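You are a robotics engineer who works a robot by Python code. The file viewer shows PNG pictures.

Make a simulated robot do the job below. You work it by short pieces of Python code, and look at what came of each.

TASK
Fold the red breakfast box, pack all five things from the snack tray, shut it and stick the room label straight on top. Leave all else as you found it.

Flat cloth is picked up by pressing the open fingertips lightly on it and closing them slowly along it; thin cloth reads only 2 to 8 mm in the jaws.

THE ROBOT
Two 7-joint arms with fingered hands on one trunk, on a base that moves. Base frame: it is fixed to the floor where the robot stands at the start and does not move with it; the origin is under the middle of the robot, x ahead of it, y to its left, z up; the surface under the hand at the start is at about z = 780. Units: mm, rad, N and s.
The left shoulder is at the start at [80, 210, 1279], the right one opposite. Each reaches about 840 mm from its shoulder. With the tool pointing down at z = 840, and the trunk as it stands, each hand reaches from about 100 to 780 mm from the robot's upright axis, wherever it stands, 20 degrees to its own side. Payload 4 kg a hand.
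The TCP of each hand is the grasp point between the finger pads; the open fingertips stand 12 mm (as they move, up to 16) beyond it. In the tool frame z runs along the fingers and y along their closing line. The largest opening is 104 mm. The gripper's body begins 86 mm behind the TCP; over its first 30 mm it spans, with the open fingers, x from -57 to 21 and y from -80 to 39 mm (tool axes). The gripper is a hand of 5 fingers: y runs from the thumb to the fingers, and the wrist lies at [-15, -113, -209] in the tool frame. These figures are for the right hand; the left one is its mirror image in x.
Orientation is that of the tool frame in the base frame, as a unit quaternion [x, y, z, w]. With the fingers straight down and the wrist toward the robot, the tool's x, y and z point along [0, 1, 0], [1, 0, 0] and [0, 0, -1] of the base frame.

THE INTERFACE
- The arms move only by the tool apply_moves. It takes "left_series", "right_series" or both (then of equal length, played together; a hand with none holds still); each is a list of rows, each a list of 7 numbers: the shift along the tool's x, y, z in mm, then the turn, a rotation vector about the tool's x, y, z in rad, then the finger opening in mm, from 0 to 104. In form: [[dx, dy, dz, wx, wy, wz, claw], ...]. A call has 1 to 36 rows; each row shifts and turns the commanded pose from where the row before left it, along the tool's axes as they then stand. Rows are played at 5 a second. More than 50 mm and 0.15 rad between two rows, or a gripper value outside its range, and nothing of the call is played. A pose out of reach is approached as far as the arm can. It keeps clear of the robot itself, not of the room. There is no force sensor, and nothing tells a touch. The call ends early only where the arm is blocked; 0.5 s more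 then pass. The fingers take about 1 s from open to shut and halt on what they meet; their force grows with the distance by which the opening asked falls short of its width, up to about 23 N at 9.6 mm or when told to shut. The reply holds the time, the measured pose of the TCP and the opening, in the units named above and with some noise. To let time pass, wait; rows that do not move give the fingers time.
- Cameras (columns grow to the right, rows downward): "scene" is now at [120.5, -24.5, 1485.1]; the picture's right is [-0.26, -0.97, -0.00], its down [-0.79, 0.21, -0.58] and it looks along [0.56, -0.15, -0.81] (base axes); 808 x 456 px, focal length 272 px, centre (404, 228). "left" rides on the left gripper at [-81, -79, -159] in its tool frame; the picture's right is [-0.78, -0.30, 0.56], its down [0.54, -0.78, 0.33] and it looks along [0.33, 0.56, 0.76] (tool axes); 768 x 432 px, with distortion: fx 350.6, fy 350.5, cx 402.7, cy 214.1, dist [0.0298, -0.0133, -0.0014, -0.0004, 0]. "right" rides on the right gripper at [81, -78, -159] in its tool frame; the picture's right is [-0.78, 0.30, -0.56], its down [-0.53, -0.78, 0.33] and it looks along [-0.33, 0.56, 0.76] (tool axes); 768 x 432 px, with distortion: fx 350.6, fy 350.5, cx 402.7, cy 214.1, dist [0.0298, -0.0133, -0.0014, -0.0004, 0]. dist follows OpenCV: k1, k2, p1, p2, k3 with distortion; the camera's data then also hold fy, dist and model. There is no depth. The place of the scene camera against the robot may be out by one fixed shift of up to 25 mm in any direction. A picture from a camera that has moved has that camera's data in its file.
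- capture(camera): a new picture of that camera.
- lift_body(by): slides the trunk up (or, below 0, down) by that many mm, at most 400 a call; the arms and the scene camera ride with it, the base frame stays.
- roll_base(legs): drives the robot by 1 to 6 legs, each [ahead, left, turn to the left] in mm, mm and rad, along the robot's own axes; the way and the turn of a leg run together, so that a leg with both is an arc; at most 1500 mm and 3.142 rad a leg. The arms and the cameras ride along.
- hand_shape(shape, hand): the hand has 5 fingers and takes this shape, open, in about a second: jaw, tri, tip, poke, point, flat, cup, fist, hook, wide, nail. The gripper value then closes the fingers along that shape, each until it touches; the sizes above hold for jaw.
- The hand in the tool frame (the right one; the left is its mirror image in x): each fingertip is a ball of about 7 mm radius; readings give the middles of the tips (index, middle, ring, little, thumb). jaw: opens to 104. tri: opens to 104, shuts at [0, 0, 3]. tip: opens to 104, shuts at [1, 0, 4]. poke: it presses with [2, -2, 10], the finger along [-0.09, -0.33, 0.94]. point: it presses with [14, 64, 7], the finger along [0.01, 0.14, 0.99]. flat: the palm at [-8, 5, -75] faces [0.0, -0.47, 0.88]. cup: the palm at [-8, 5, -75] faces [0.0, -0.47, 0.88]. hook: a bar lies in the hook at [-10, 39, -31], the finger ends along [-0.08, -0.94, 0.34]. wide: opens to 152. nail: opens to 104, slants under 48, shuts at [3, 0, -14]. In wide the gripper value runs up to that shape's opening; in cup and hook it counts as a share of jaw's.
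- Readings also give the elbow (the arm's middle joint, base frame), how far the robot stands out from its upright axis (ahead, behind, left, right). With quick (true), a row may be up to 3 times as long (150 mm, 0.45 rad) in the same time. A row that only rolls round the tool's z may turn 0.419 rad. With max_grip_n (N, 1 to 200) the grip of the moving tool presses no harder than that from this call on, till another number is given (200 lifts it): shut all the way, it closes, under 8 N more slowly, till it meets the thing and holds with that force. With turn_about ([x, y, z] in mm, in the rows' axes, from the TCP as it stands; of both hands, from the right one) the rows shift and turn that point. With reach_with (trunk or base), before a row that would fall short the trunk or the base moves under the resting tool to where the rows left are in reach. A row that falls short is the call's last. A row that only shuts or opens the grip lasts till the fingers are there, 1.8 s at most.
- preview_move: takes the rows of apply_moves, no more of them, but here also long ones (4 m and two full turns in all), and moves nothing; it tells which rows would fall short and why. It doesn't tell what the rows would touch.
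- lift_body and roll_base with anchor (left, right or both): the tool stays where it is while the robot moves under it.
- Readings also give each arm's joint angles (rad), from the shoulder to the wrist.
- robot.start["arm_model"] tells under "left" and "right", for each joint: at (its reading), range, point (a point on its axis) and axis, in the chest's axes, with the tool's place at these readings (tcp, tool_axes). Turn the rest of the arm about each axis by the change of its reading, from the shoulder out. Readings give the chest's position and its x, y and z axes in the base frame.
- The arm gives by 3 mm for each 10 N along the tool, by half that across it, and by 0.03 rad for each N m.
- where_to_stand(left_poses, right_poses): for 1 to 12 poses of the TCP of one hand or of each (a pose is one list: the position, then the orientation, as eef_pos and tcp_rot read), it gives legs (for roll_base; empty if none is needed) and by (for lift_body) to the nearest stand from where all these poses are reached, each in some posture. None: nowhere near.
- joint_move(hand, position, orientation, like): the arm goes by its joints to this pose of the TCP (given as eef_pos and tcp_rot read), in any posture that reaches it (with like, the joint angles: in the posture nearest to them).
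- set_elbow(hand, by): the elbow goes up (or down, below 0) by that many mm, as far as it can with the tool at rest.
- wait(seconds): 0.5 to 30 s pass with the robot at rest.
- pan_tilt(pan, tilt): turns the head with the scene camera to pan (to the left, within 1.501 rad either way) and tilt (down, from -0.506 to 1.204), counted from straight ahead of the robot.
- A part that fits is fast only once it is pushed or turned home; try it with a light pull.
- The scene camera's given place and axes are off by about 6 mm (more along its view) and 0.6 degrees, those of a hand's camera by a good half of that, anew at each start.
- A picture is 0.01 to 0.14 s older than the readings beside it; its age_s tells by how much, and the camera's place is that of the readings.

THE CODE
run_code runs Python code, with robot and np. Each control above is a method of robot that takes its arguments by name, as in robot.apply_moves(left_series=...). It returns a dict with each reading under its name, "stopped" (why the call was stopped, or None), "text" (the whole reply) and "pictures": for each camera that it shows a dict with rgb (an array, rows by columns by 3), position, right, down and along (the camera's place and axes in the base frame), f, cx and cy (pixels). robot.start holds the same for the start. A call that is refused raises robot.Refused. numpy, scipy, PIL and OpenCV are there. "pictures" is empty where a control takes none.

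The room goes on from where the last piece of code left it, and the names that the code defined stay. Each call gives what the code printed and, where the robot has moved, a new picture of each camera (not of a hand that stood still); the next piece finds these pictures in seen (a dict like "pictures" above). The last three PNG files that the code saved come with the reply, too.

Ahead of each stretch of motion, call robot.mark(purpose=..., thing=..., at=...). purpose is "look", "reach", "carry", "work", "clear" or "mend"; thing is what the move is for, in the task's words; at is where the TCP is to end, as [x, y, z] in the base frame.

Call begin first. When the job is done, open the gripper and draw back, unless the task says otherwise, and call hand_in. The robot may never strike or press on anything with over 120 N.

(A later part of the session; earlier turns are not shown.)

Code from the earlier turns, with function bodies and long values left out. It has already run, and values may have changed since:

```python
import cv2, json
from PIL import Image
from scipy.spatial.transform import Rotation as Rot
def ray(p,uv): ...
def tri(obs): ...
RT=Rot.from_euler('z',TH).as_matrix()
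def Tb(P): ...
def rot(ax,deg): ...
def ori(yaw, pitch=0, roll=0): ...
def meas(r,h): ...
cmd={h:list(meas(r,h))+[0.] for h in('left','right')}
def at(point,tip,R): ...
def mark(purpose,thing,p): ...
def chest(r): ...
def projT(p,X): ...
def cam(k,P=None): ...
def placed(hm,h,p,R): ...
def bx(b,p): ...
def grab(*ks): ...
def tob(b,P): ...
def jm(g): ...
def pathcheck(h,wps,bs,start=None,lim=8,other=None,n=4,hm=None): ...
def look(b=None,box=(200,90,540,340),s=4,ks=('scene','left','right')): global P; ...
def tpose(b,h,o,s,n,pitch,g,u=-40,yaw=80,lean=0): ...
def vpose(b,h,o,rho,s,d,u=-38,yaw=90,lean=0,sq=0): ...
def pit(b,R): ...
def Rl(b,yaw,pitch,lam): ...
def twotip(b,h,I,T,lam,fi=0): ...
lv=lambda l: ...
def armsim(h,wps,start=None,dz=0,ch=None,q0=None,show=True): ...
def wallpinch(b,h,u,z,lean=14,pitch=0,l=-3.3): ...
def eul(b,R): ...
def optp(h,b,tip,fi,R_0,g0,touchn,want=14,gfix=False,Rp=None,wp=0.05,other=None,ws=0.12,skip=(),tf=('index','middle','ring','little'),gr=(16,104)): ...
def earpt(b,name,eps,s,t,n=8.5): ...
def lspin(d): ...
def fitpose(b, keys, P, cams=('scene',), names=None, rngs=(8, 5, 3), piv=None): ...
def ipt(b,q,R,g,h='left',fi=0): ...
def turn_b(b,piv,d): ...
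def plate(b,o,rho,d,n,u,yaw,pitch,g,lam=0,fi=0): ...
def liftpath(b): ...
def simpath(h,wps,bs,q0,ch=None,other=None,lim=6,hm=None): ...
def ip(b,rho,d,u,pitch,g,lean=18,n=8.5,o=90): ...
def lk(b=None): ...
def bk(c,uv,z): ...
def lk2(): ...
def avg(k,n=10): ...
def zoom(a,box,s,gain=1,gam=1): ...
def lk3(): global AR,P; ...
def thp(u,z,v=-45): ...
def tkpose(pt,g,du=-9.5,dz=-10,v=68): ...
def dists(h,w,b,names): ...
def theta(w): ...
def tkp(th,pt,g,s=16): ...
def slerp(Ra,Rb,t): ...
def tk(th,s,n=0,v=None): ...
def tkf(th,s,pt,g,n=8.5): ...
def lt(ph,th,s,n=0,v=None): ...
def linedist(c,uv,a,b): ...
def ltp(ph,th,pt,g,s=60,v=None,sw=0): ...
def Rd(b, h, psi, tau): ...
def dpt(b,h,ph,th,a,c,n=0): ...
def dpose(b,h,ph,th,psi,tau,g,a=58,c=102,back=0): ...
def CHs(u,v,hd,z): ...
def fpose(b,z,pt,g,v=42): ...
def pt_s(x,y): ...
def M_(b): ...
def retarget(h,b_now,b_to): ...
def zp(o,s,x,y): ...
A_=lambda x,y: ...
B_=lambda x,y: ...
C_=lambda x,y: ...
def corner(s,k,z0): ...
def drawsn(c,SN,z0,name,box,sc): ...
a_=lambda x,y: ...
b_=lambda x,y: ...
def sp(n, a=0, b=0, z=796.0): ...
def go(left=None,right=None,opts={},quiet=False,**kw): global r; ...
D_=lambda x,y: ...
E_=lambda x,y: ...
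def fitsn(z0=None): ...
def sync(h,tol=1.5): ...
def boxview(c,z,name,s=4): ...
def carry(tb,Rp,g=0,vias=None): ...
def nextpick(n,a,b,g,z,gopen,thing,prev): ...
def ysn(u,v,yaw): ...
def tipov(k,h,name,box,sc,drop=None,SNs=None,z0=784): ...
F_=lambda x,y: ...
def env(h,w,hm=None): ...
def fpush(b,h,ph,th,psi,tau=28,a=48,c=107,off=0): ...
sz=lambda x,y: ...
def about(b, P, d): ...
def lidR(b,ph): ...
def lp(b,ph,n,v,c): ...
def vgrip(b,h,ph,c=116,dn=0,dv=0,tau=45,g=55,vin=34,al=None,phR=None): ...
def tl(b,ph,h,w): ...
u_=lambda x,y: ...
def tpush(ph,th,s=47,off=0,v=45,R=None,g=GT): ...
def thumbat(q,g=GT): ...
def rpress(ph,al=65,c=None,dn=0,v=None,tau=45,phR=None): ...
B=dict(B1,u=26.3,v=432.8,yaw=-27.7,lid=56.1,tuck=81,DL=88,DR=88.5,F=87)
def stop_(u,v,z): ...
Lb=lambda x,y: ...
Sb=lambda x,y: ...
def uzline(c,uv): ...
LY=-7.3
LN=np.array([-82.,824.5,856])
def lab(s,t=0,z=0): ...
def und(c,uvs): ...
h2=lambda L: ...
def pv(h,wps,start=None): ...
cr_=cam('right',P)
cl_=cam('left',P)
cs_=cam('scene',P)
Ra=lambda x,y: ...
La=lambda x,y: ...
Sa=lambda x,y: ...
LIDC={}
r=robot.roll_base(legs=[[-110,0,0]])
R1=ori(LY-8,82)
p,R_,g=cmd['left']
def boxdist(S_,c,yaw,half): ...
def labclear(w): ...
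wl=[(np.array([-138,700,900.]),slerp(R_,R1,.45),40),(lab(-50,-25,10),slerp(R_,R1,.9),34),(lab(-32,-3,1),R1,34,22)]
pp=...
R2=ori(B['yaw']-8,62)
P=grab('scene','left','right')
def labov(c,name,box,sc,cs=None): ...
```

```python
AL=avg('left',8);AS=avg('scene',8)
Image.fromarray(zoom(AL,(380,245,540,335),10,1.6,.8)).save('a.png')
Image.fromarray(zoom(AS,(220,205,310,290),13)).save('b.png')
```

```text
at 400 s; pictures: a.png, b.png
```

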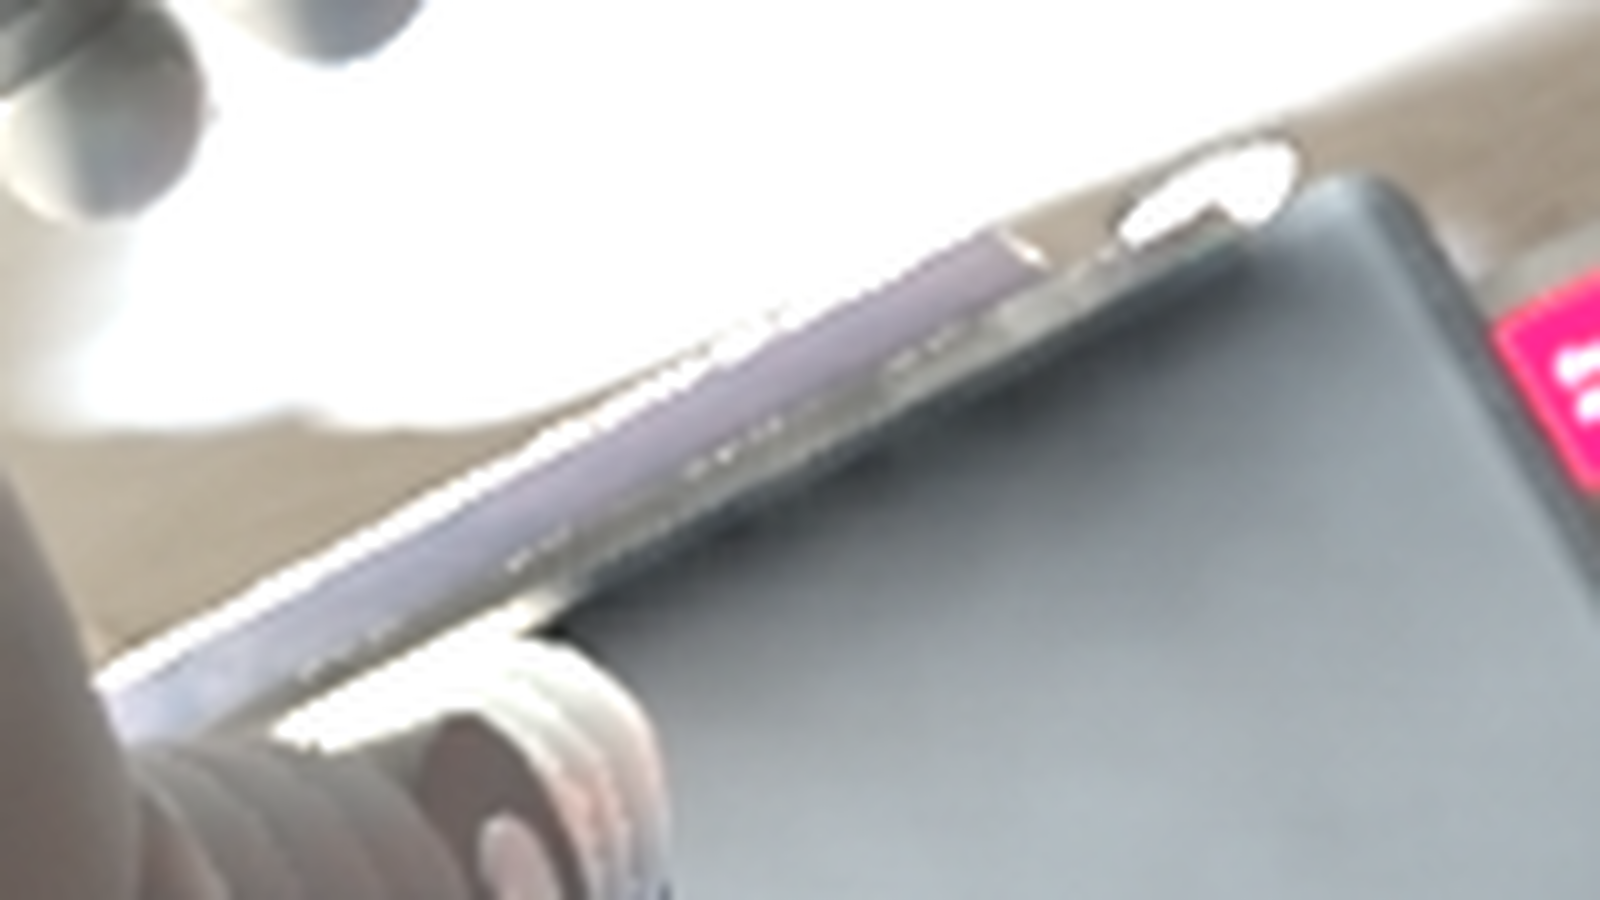

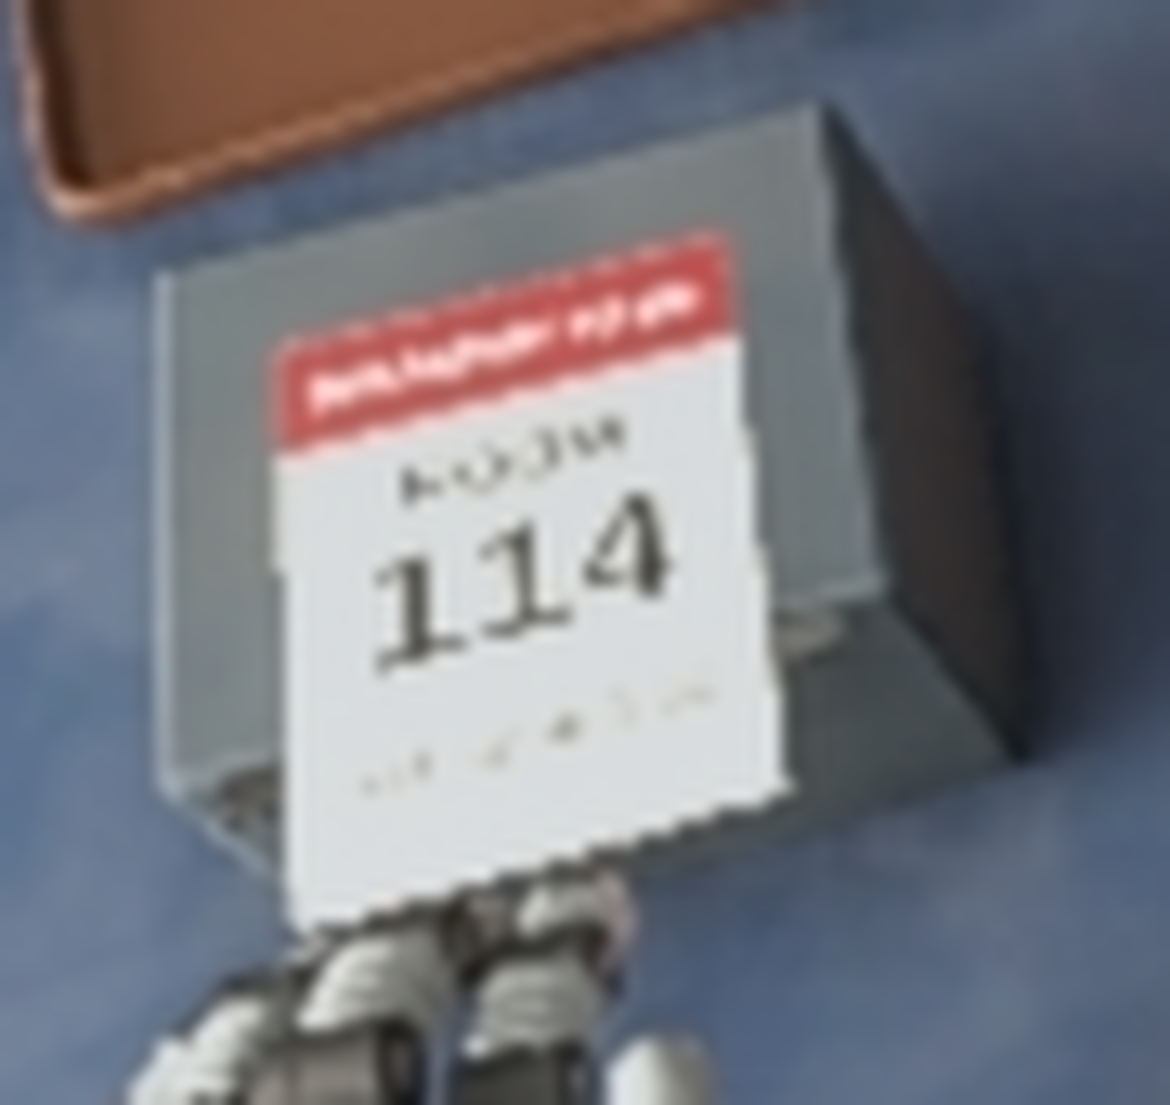

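```python
cl_=cam('left',P);cs_=cam('scene',P)
La=lambda x,y:(cl_,zp((380,245),10,x,y));Sa=lambda x,y:(cs_,zp((220,205),13,x,y))
tol=lambda X:((X-LN)@rot('z',LY)).round(1)
for n,o in {'label NR':[La(1000,226),Sa(793,792)],'bar R':[La(1213,208),Sa(845,640)],'disp top R':[La(1375,165),Sa(890,592)],'disp foot R':[(cl_,zp((300,100),4,1135,1100)),Sa(1035,758)]}.items():
    X,e=tri(o);print(n,Tb(X).round(1),tol(Tb(X)),np.round(e,1))
for z in (851,853): print(z,[tol(bk(cs_,Sa(*uv)[1],z)).tolist() for uv in ((793,792),(292,940),(268,345),(733,228))])
for s_ in (0,3):
  for uv in ((1000,226),(550,445),(100,678)):
    o=tol(Tb(cl_['position']));d=rot('z',LY).T@RT.T@ray(cl_,[La(*uv)[1]])[0];print(s_,(o+d*(s_-o[0])/d[0]).round(1))
```

```text
label NR [-83.7 789.4 852.4] [  2.8 -35.1  -3.6] [1.4 1.4]
bar R [-59.7 775.8 853. ] [ 28.3 -45.4  -3. ] [1.8 1.8]
disp top R [-53.8 765.9 852.5] [ 35.4 -54.5  -3.5] [0.7 0.7]
disp foot R [-50.5 765.4 779. ] [ 38.7 -54.6 -77. ] [1.3 1.3]
851 [[3.7, -36.0, -5.0], [2.5, 42.6, -5.0], [121.3, 45.4, -5.0], [120.9, -34.9, -5.0]]
853 [[2.5, -36.7, -3.0], [1.3, 41.7, -3.0], [119.7, 44.4, -3.0], [119.3, -35.6, -3.0]]
0 [  0.  -34.   -3.9]
0 [-0.  -3.8 -3. ]
0 [ 0.  28.9 -2.8]
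3 [  3.  -33.7  -3.2]
3 [ 3.  -3.  -2.3]
3 [ 3.  30.2 -2. ]
at 400 s; pictures: none, as the robot has not moved
```

```python
LN=lab(2.5,3,-2.8)
pp=at(lab(12.5,-2.5,0.3),(0,-.5,3.3),R1)
go([(pp-rot('z',LY)[:,0]*12,R1,34,16),(pp,R1,34,10)])
go([(pp,R1,0,10,3)],opts=dict(max_grip_n=10))
P=grab('scene','left','right');AL=avg('left',4)
Image.fromarray(zoom(AL,(320,180,580,360),5,1.5,.8)).save('a.png');labov(cam('scene',P),'s.png',(200,200,320,320),9)
```

```text
rows 4
t 401.6 stopped None
left tcp [-68.8 826.  853.4] err [ 1.4  2.1 -1.1] roterr [-0.1 -0.1  0.1] gap 32.7 q [-0.365, -0.604, 0.335, 1.419, 0.339, 1.225, -0.077] elbow [-506.  988.  951.]
   tips [[-63.1, 818.7, 876.6], [-58.9, 834.7, 876.4], [-58.3, 852.2, 878.6], [-65.2, 870.2, 881.7], [-69.5, 825.7, 828.3]]
   tool [[-5.6, 24.0, 4.1], [10.9, 23.8, 4.0], [28.0, 25.4, -0.2], [43.6, 26.9, -11.9], [-0.5, -25.0, 2.8]]
rows 3
t 403.7 stopped None
left tcp [-68.7 824.8 854.2] err [ 1.4  0.8 -0.3] roterr [-0.  -0.3  0.1] gap 0.0 q [-0.365, -0.604, 0.337, 1.422, 0.339, 1.227, -0.077] elbow [-506.  988.  951.]
   tips [[-65.6, 818.0, 858.5], [-61.3, 834.0, 860.3], [-59.0, 851.4, 859.9], [-68.3, 868.9, 858.6], [-68.1, 823.7, 848.6]]
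   tool [[-5.7, 4.9, 4.2], [10.9, 6.7, 3.9], [28.3, 5.9, 1.6], [42.7, 2.8, -11.6], [-0.9, -5.4, 1.6]]
at 404 s; pictures: scene, left, a.png, s.png
```

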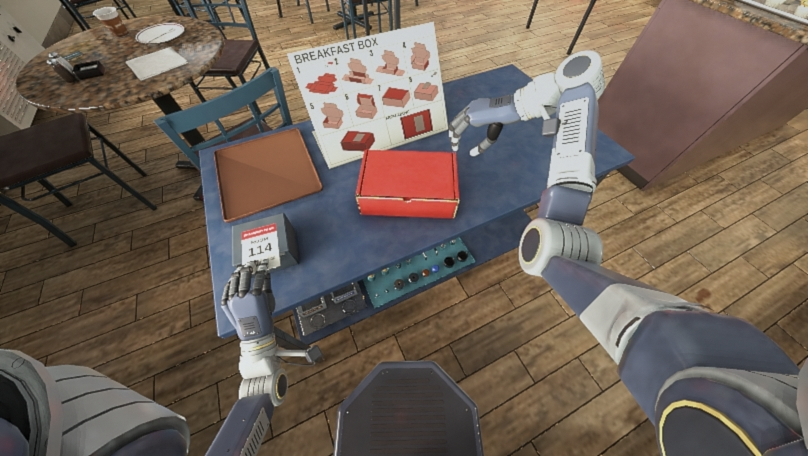

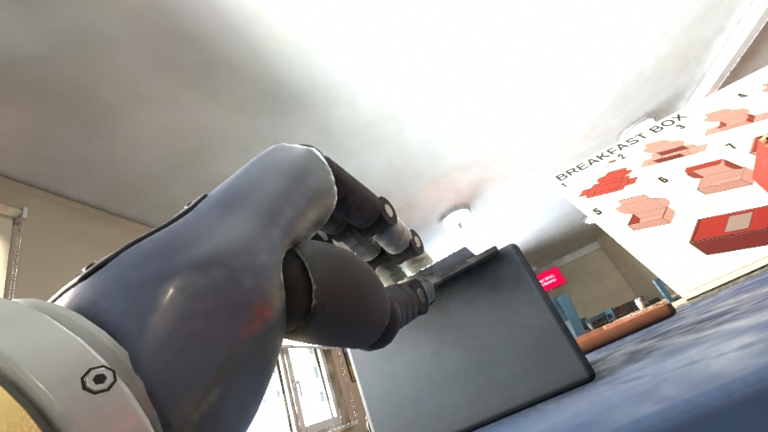

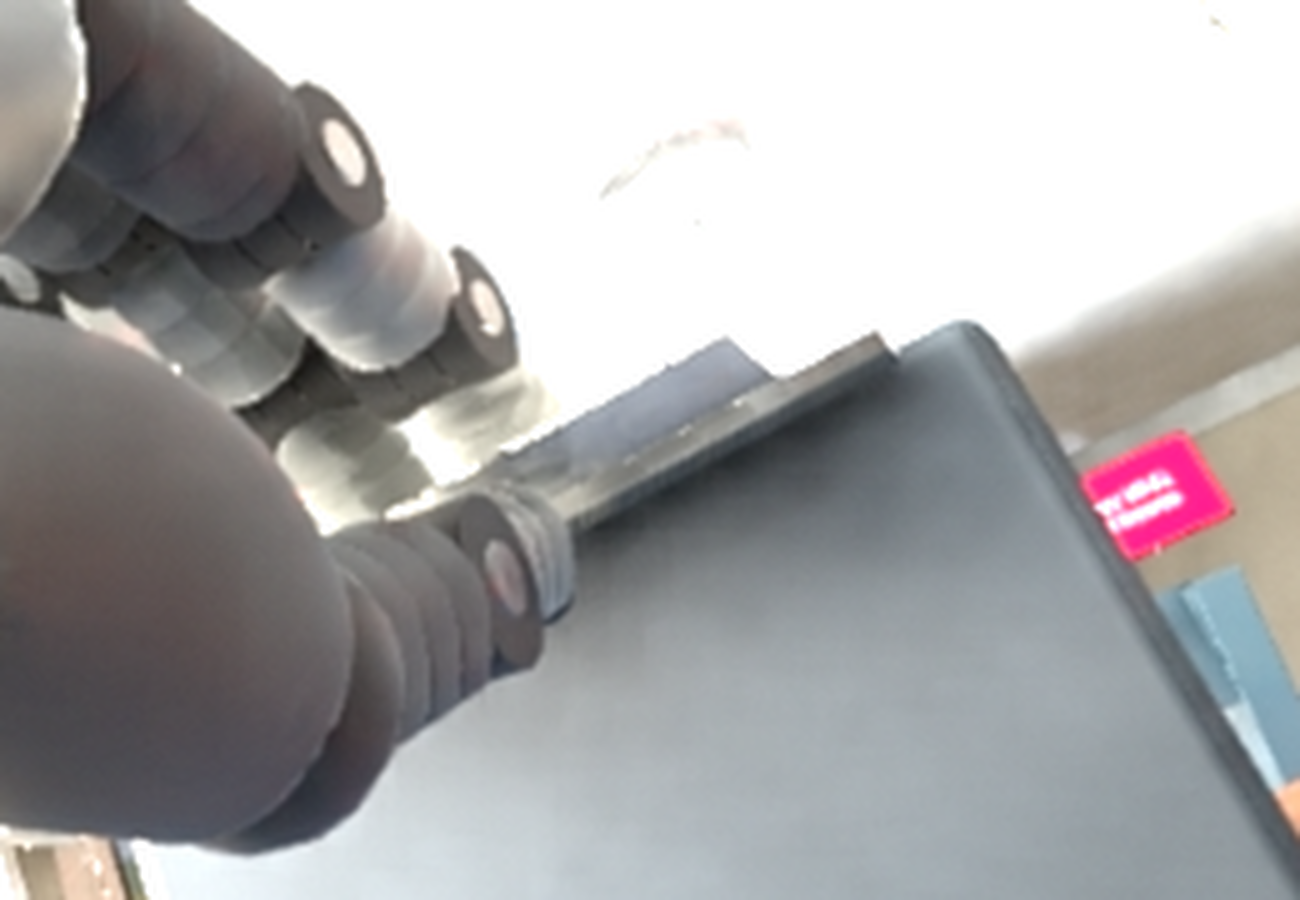

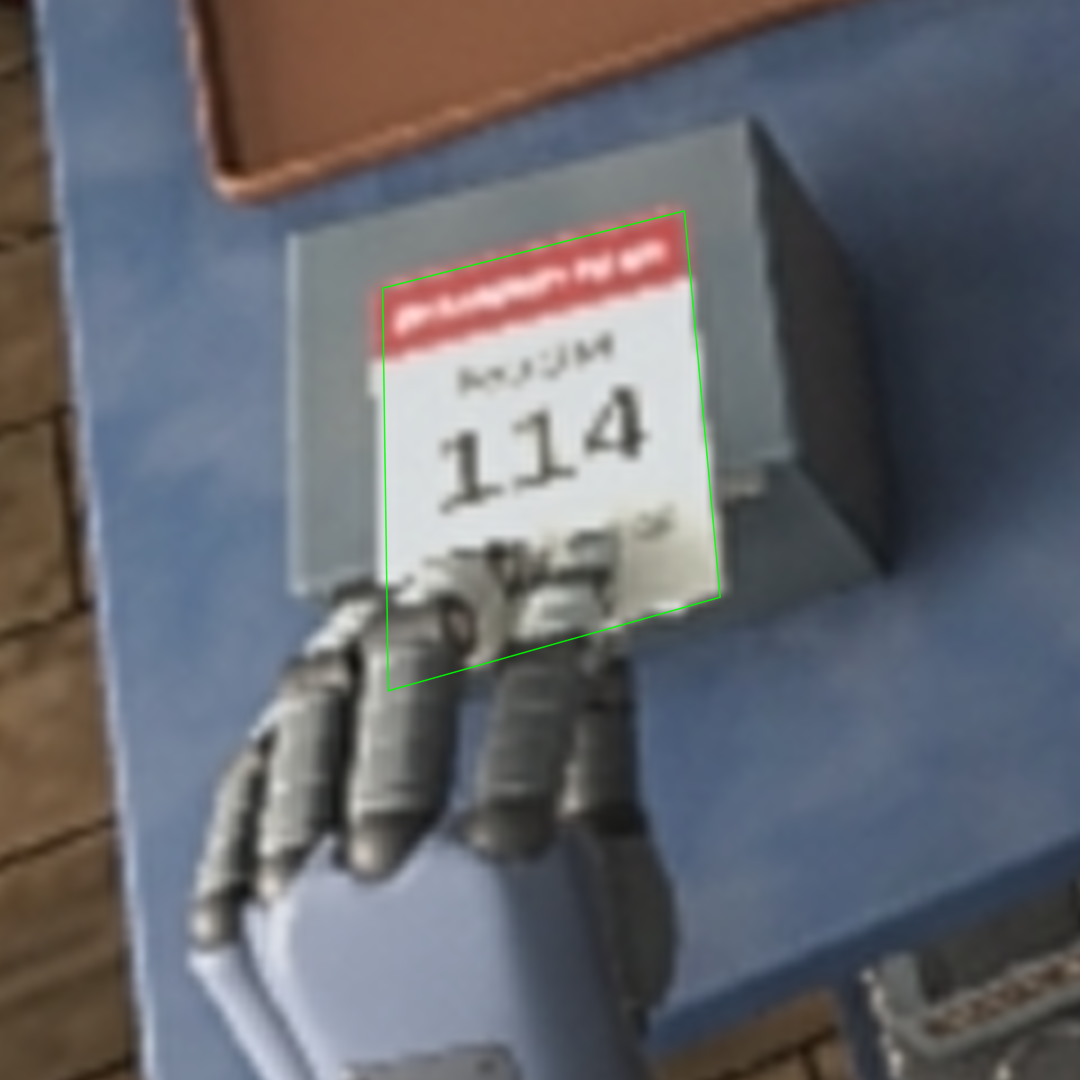

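```python
mark('carry','room label',bx(B,(-42,-18,112)))
dl=lambda s,z:rot('z',LY)@np.array([s,0,z])
go([(pp+dl(-2,8),R1,0,5),(pp+dl(-8,26),R1,0,9)])
P=grab('scene','left','right');AL=avg('left',4)
Image.fromarray(zoom(AL,(320,180,620,400),4.5,1.5,.8)).save('a.png');labov(cam('scene',P),'s.png',(200,200,320,320),9)
```

```text
rows 4
t 405.1 stopped None
left tcp [-76.8 826.  879.6] err [ 1.2  1.  -0.9] roterr [-0.1 -0.1  0.1] gap 0.0 q [-0.333, -0.675, 0.312, 1.546, 0.349, 1.175, -0.093] elbow [-517.  996.  968.]
   tips [[-73.7, 819.2, 883.9], [-69.4, 835.2, 885.7], [-69.1, 852.4, 881.9], [-77.1, 868.9, 884.2], [-75.3, 825.8, 873.5]]
   tool [[-5.7, 4.9, 4.2], [10.9, 6.7, 3.9], [27.5, 2.4, 0.2], [41.4, 3.0, -12.0], [0.2, -5.8, 2.3]]
at 405 s; pictures: scene, left, a.png, s.png
```

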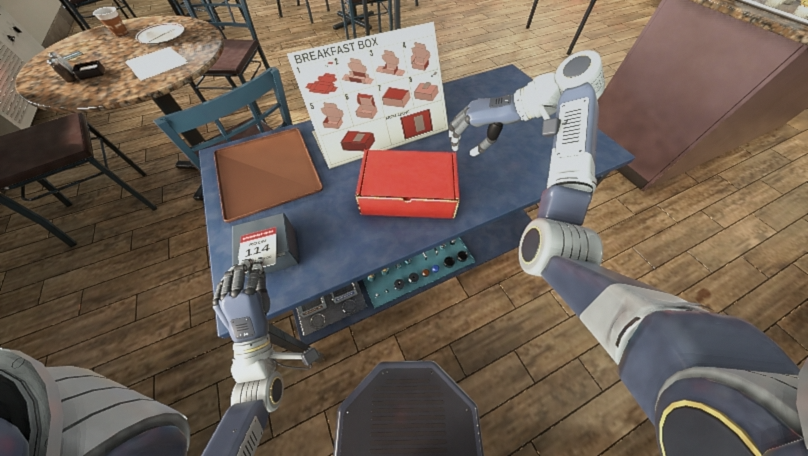

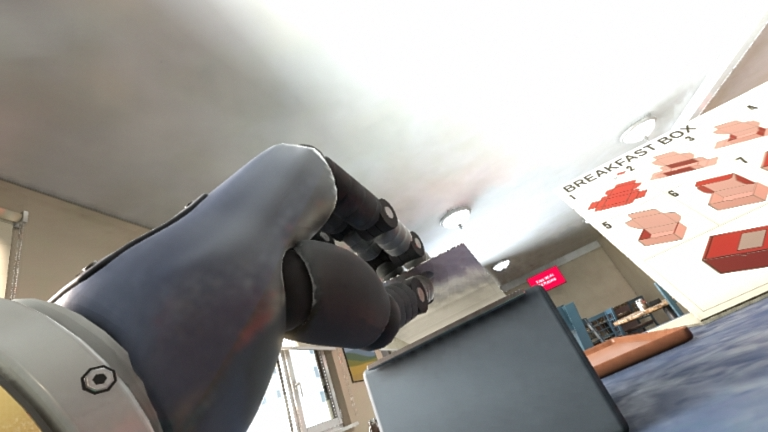

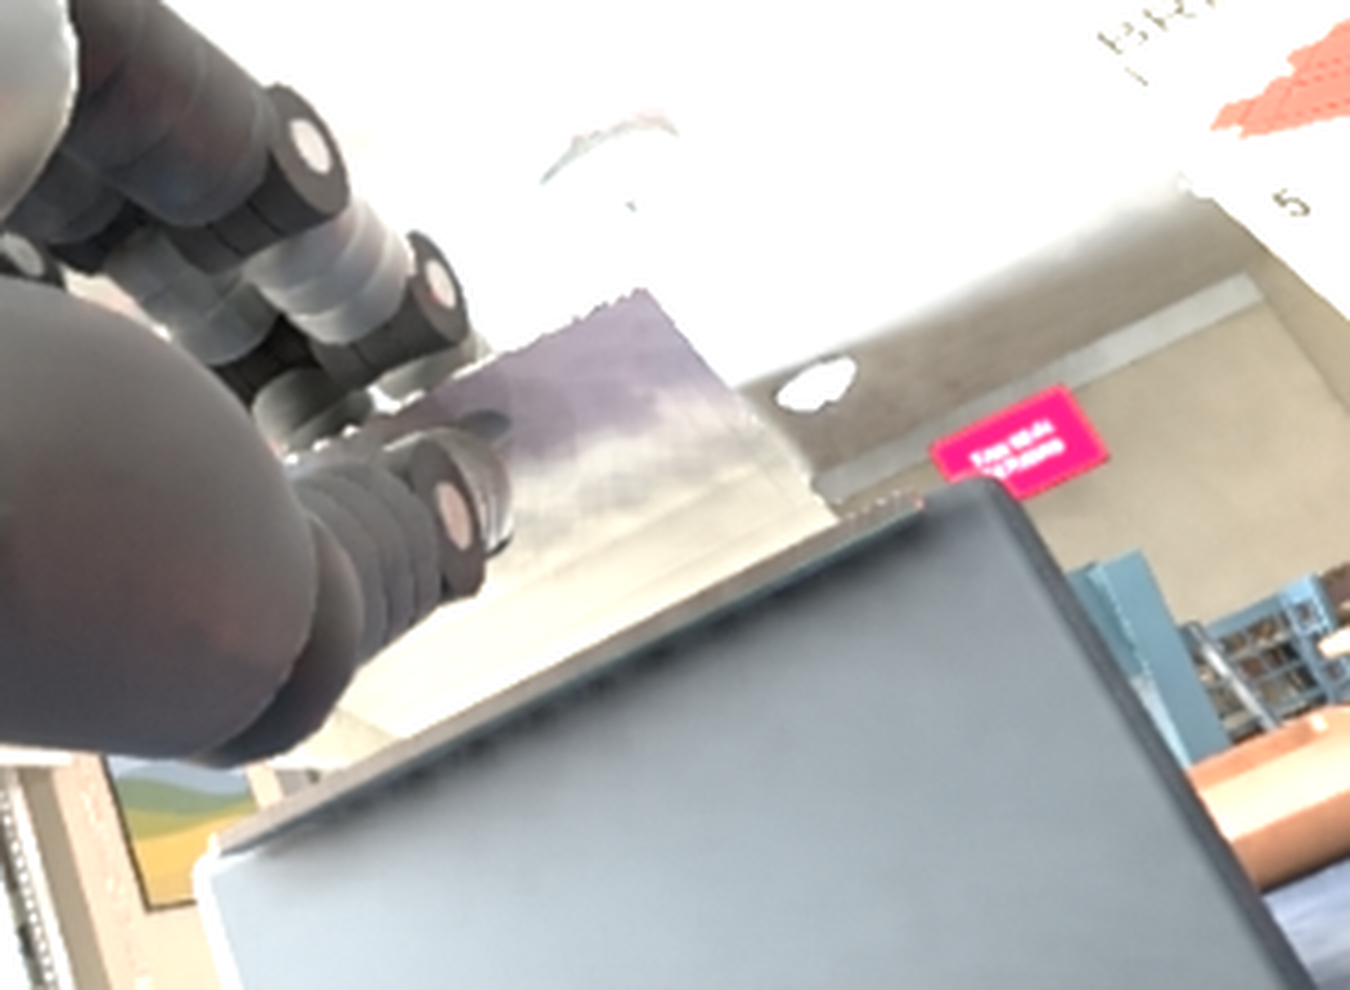

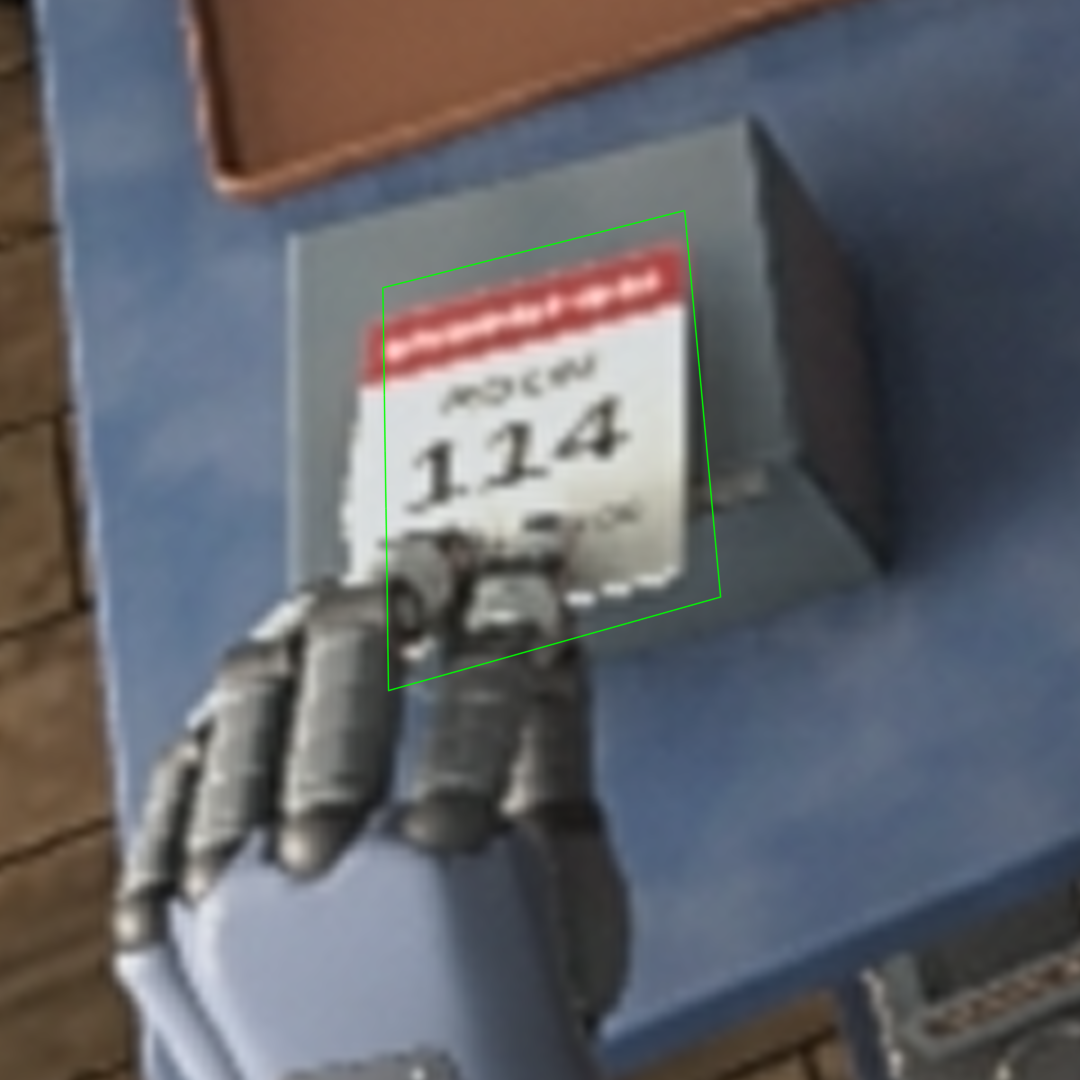

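```python
R1b=slerp(R1,ori(B['yaw']-8,72),.25)
go([(pp+dl(-12,60),R1,0,22),(pp+dl(-14,92)+[0,-35,0],R1b,0,28)])
P=grab('scene','left','right');AL=avg('left',4);AS=avg('scene',6)
Image.fromarray(zoom(AL,(320,180,620,400),4.5,1.5,.8)).save('a.png');Image.fromarray(zoom(AS,(200,190,320,300),9)).save('b.png')
```

```text
rows 4
t 406.4 stopped None
left tcp [-82.5 792.1 946. ] err [ 1.6  1.4 -0.5] roterr [-0.   0.3  0.1] gap 0.0 q [-0.332, -0.798, 0.293, 1.866, 0.342, 0.934, -0.112] elbow [-536. 1012.  989.]
   tips [[-79.7, 785.0, 950.0], [-73.9, 800.6, 951.9], [-72.2, 817.7, 948.4], [-78.5, 834.8, 951.3], [-81.3, 791.9, 939.9]]
   tool [[-5.7, 4.9, 4.2], [10.9, 6.7, 3.9], [27.5, 2.4, 0.2], [41.4, 3.0, -12.0], [0.2, -5.8, 2.3]]
at 406 s; pictures: scene, left, a.png, b.png
```

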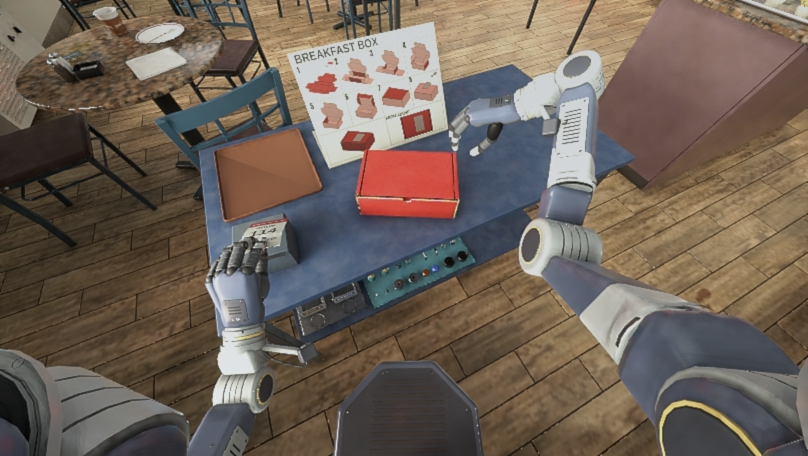

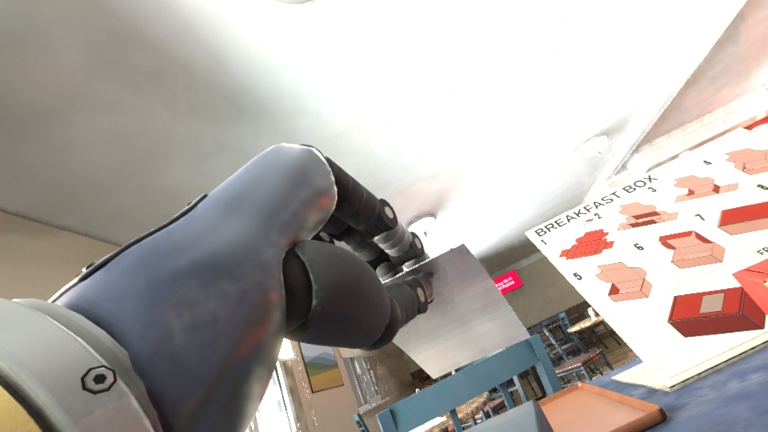

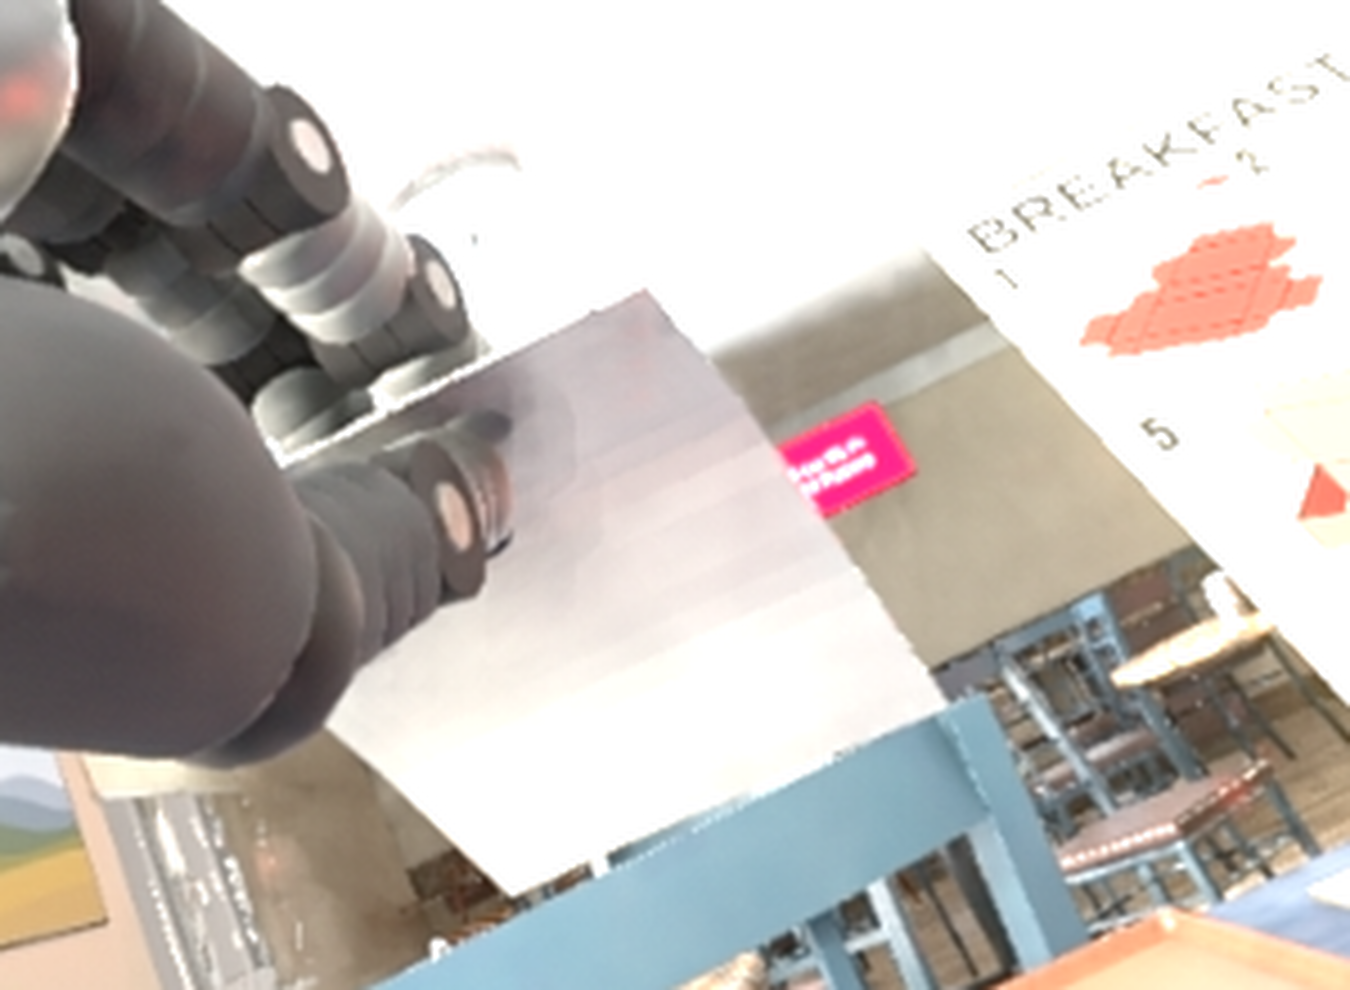

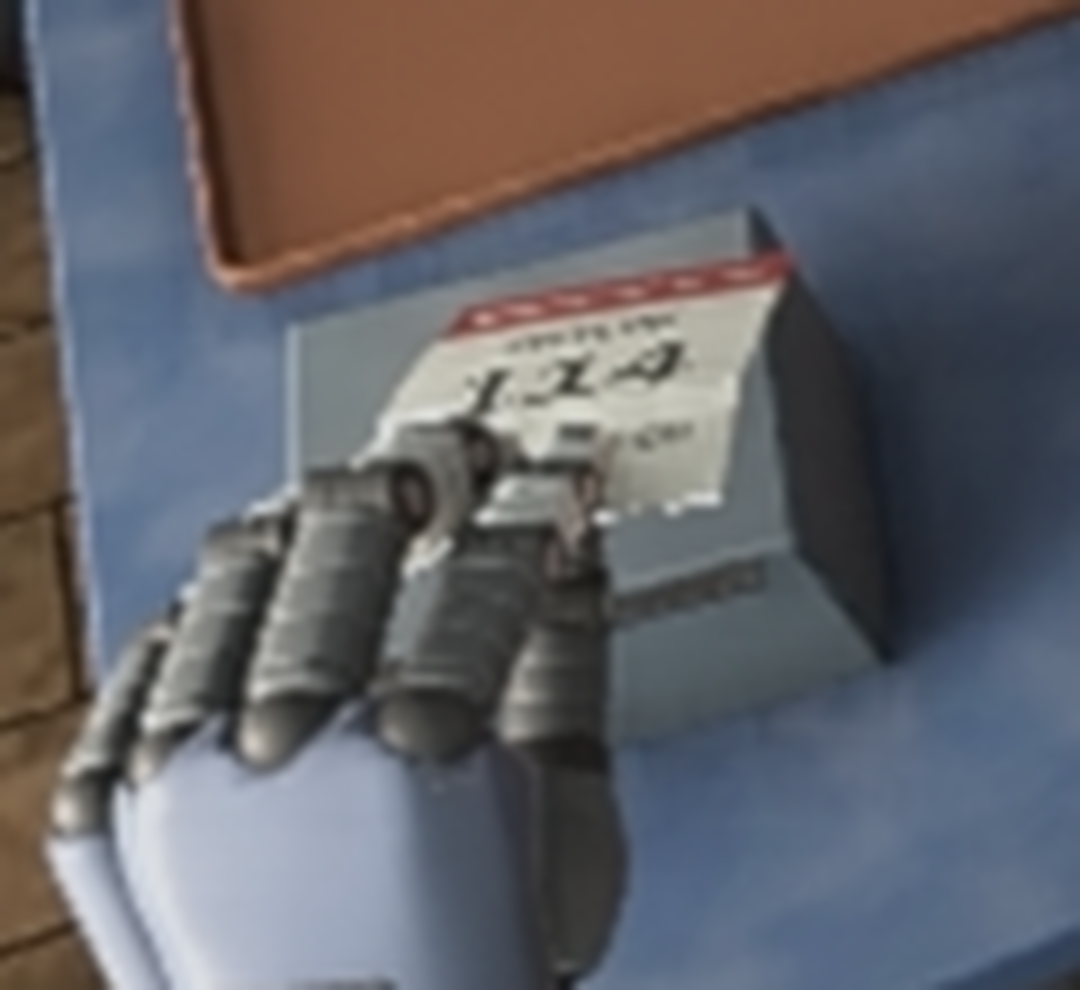

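```python
cl_=cam('left',P);cs_=cam('scene',P)
La=lambda x,y:(cl_,zp((320,180),4.5,x,y));Sa=lambda x,y:(cs_,zp((200,190),9,x,y))
pm,Rm=meas(r,'left');LT={}
for n,o in {'NR':[La(645,288),Sa(722,500)],'FR':[La(948,702),Sa(797,250)],'FL':[La(513,895),Sa(465,303)]}.items():
    X,e=tri(o);X=Tb(X);LT[n]=(X-pm)@Rm;print(n,X.round(1),LT[n].round(1),np.round(e,1))
a=Rm@(LT['FR']-LT['NR']);b=Rm@(LT['FL']-LT['FR'])
print('len',np.linalg.norm(a),'tilt',np.degrees(np.arcsin(-a[2]/np.linalg.norm(a))),'head',np.degrees(np.arctan2(a[1],a[0])),'| width',np.linalg.norm(b),'roll',np.degrees(np.arcsin(b[2]/np.linalg.norm(b))),'head',np.degrees(np.arctan2(b[1],b[0]))-90,eul(Rm) if 'eul' in globals() else '')
```

```text
NR [-99.  759.1 945.2] [-36.7  -1.4  -3.8] [2.1 2.1]
FR [-3.000e-01  7.393e+02  8.935e+02] [-20.9 -33.7 103.5] [1.3 1.3]
FL [ 16.8 814.2 895.5] [ 55.2 -33.9  93.2] [1.2 1.2]
Traceback (most recent call last):
  File "code293", line 8, in <module>
    print('len',np.linalg.norm(a),'tilt',np.degrees(np.arcsin(-a[2]/np.linalg.norm(a))),'head',np.degrees(np.arctan2(a[1],a[0])),'| width',np.linalg.norm(b),'roll',np.degrees(np.arcsin(b[2]/np.linalg.norm(b))),'head',np.degrees(np.arctan2(b[1],b[0]))-90,eul(Rm) if 'eul' in globals() else '')
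                                                                                                                                                                                                                                                              ~~~^^^^
TypeError: eul() missing 1 required positional argument: 'R'
at 406 s; pictures: none, as the robot has not moved
```

```python
eT=(LT['FL']-LT['FR']);eT/=np.linalg.norm(eT);fT=(LT['FL']+LT['FR'])/2
def Rlab(pt,eT=None):
    eT=globals()['eT'] if eT is None else eT
    R=ori(B['yaw']-8,pt);v=rot('z',B['yaw'])[:,1];a=R@eT;ax=np.cross(a,v)
    return Rot.from_rotvec(ax/np.linalg.norm(ax)*np.arcsin(np.linalg.norm(ax))).as_matrix()@R
R2=Rlab(75);LF=np.array([61.,-18.8,81.])
ph_=at(bx(B,LF+[0,0,22]),fT,R2);print(tob(B,ph_).round(1),np.degrees(Rot.from_matrix(R2@ori(B['yaw']-8,75).T).as_rotvec()).round(1))
p,R_,g=cmd['left']
wl=[(bx(B,(-55,140,176)),slerp(R_,R2,.6),0,32),(ph_+rot('z',B['yaw'])@np.array([-3,25,12]),R2,0,28),(ph_,R2,0,14)]
pathcheck('left',wl,[B]*3,lim=15,other=placed(jm(30),'right',*cmd['right'][:2]))
go(wl)
P=grab('scene','left','right')
def lblT(du=0,z=81): return np.array([bx(B,(u,v,z)) for u,v in((61-118,-18.8+39),(61-118,-18.8-39),(61,-18.8-39),(61,-18.8+39))])
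labov(cam('right',P),'r.png',(150,60,470,380),4,lblT());labov(cam('left',P),'l.png',(320,180,640,420),4,lblT());labov(cam('scene',P),'s.png',(340,130,480,240),9,lblT())
```

```text
[-26.8 -22.6 161.3] [-1.6  0.9  0.5]
0 [ 48. 580. 957.] 0 [] ik 0.0 [-0.4  -0.03  0.24  1.55  0.18  0.47 -0.18]
1 [  4. 447. 955.] 0 [] ik 0.0 [-0.69  0.17  0.23  1.37  0.53  0.51 -0.59]
2 [ -5. 423. 943.] 0 [] ik 0.0 [-0.74  0.21  0.23  1.28  0.56  0.58 -0.63]
rows 15
t 410.2 stopped None
left tcp [ -3.7 425.1 940.9] err [ 1.2  1.7 -1.7] roterr [-0.   0.1 -0.1] gap 0.0 q [-0.784, 0.204, 0.286, 1.295, 0.534, 0.569, -0.607] elbow [-360.  815.  889.]
   tips [[-2.7, 417.5, 944.7], [7.2, 430.8, 946.0], [13.1, 446.9, 942.2], [12.0, 465.1, 945.5], [-3.6, 423.4, 934.4]]
   tool [[-5.7, 4.9, 4.2], [10.9, 6.7, 3.9], [27.5, 2.4, 0.2], [41.4, 3.0, -12.0], [-1.1, -6.0, 2.7]]
at 410 s; pictures: scene, left, r.png, l.png, s.png
```

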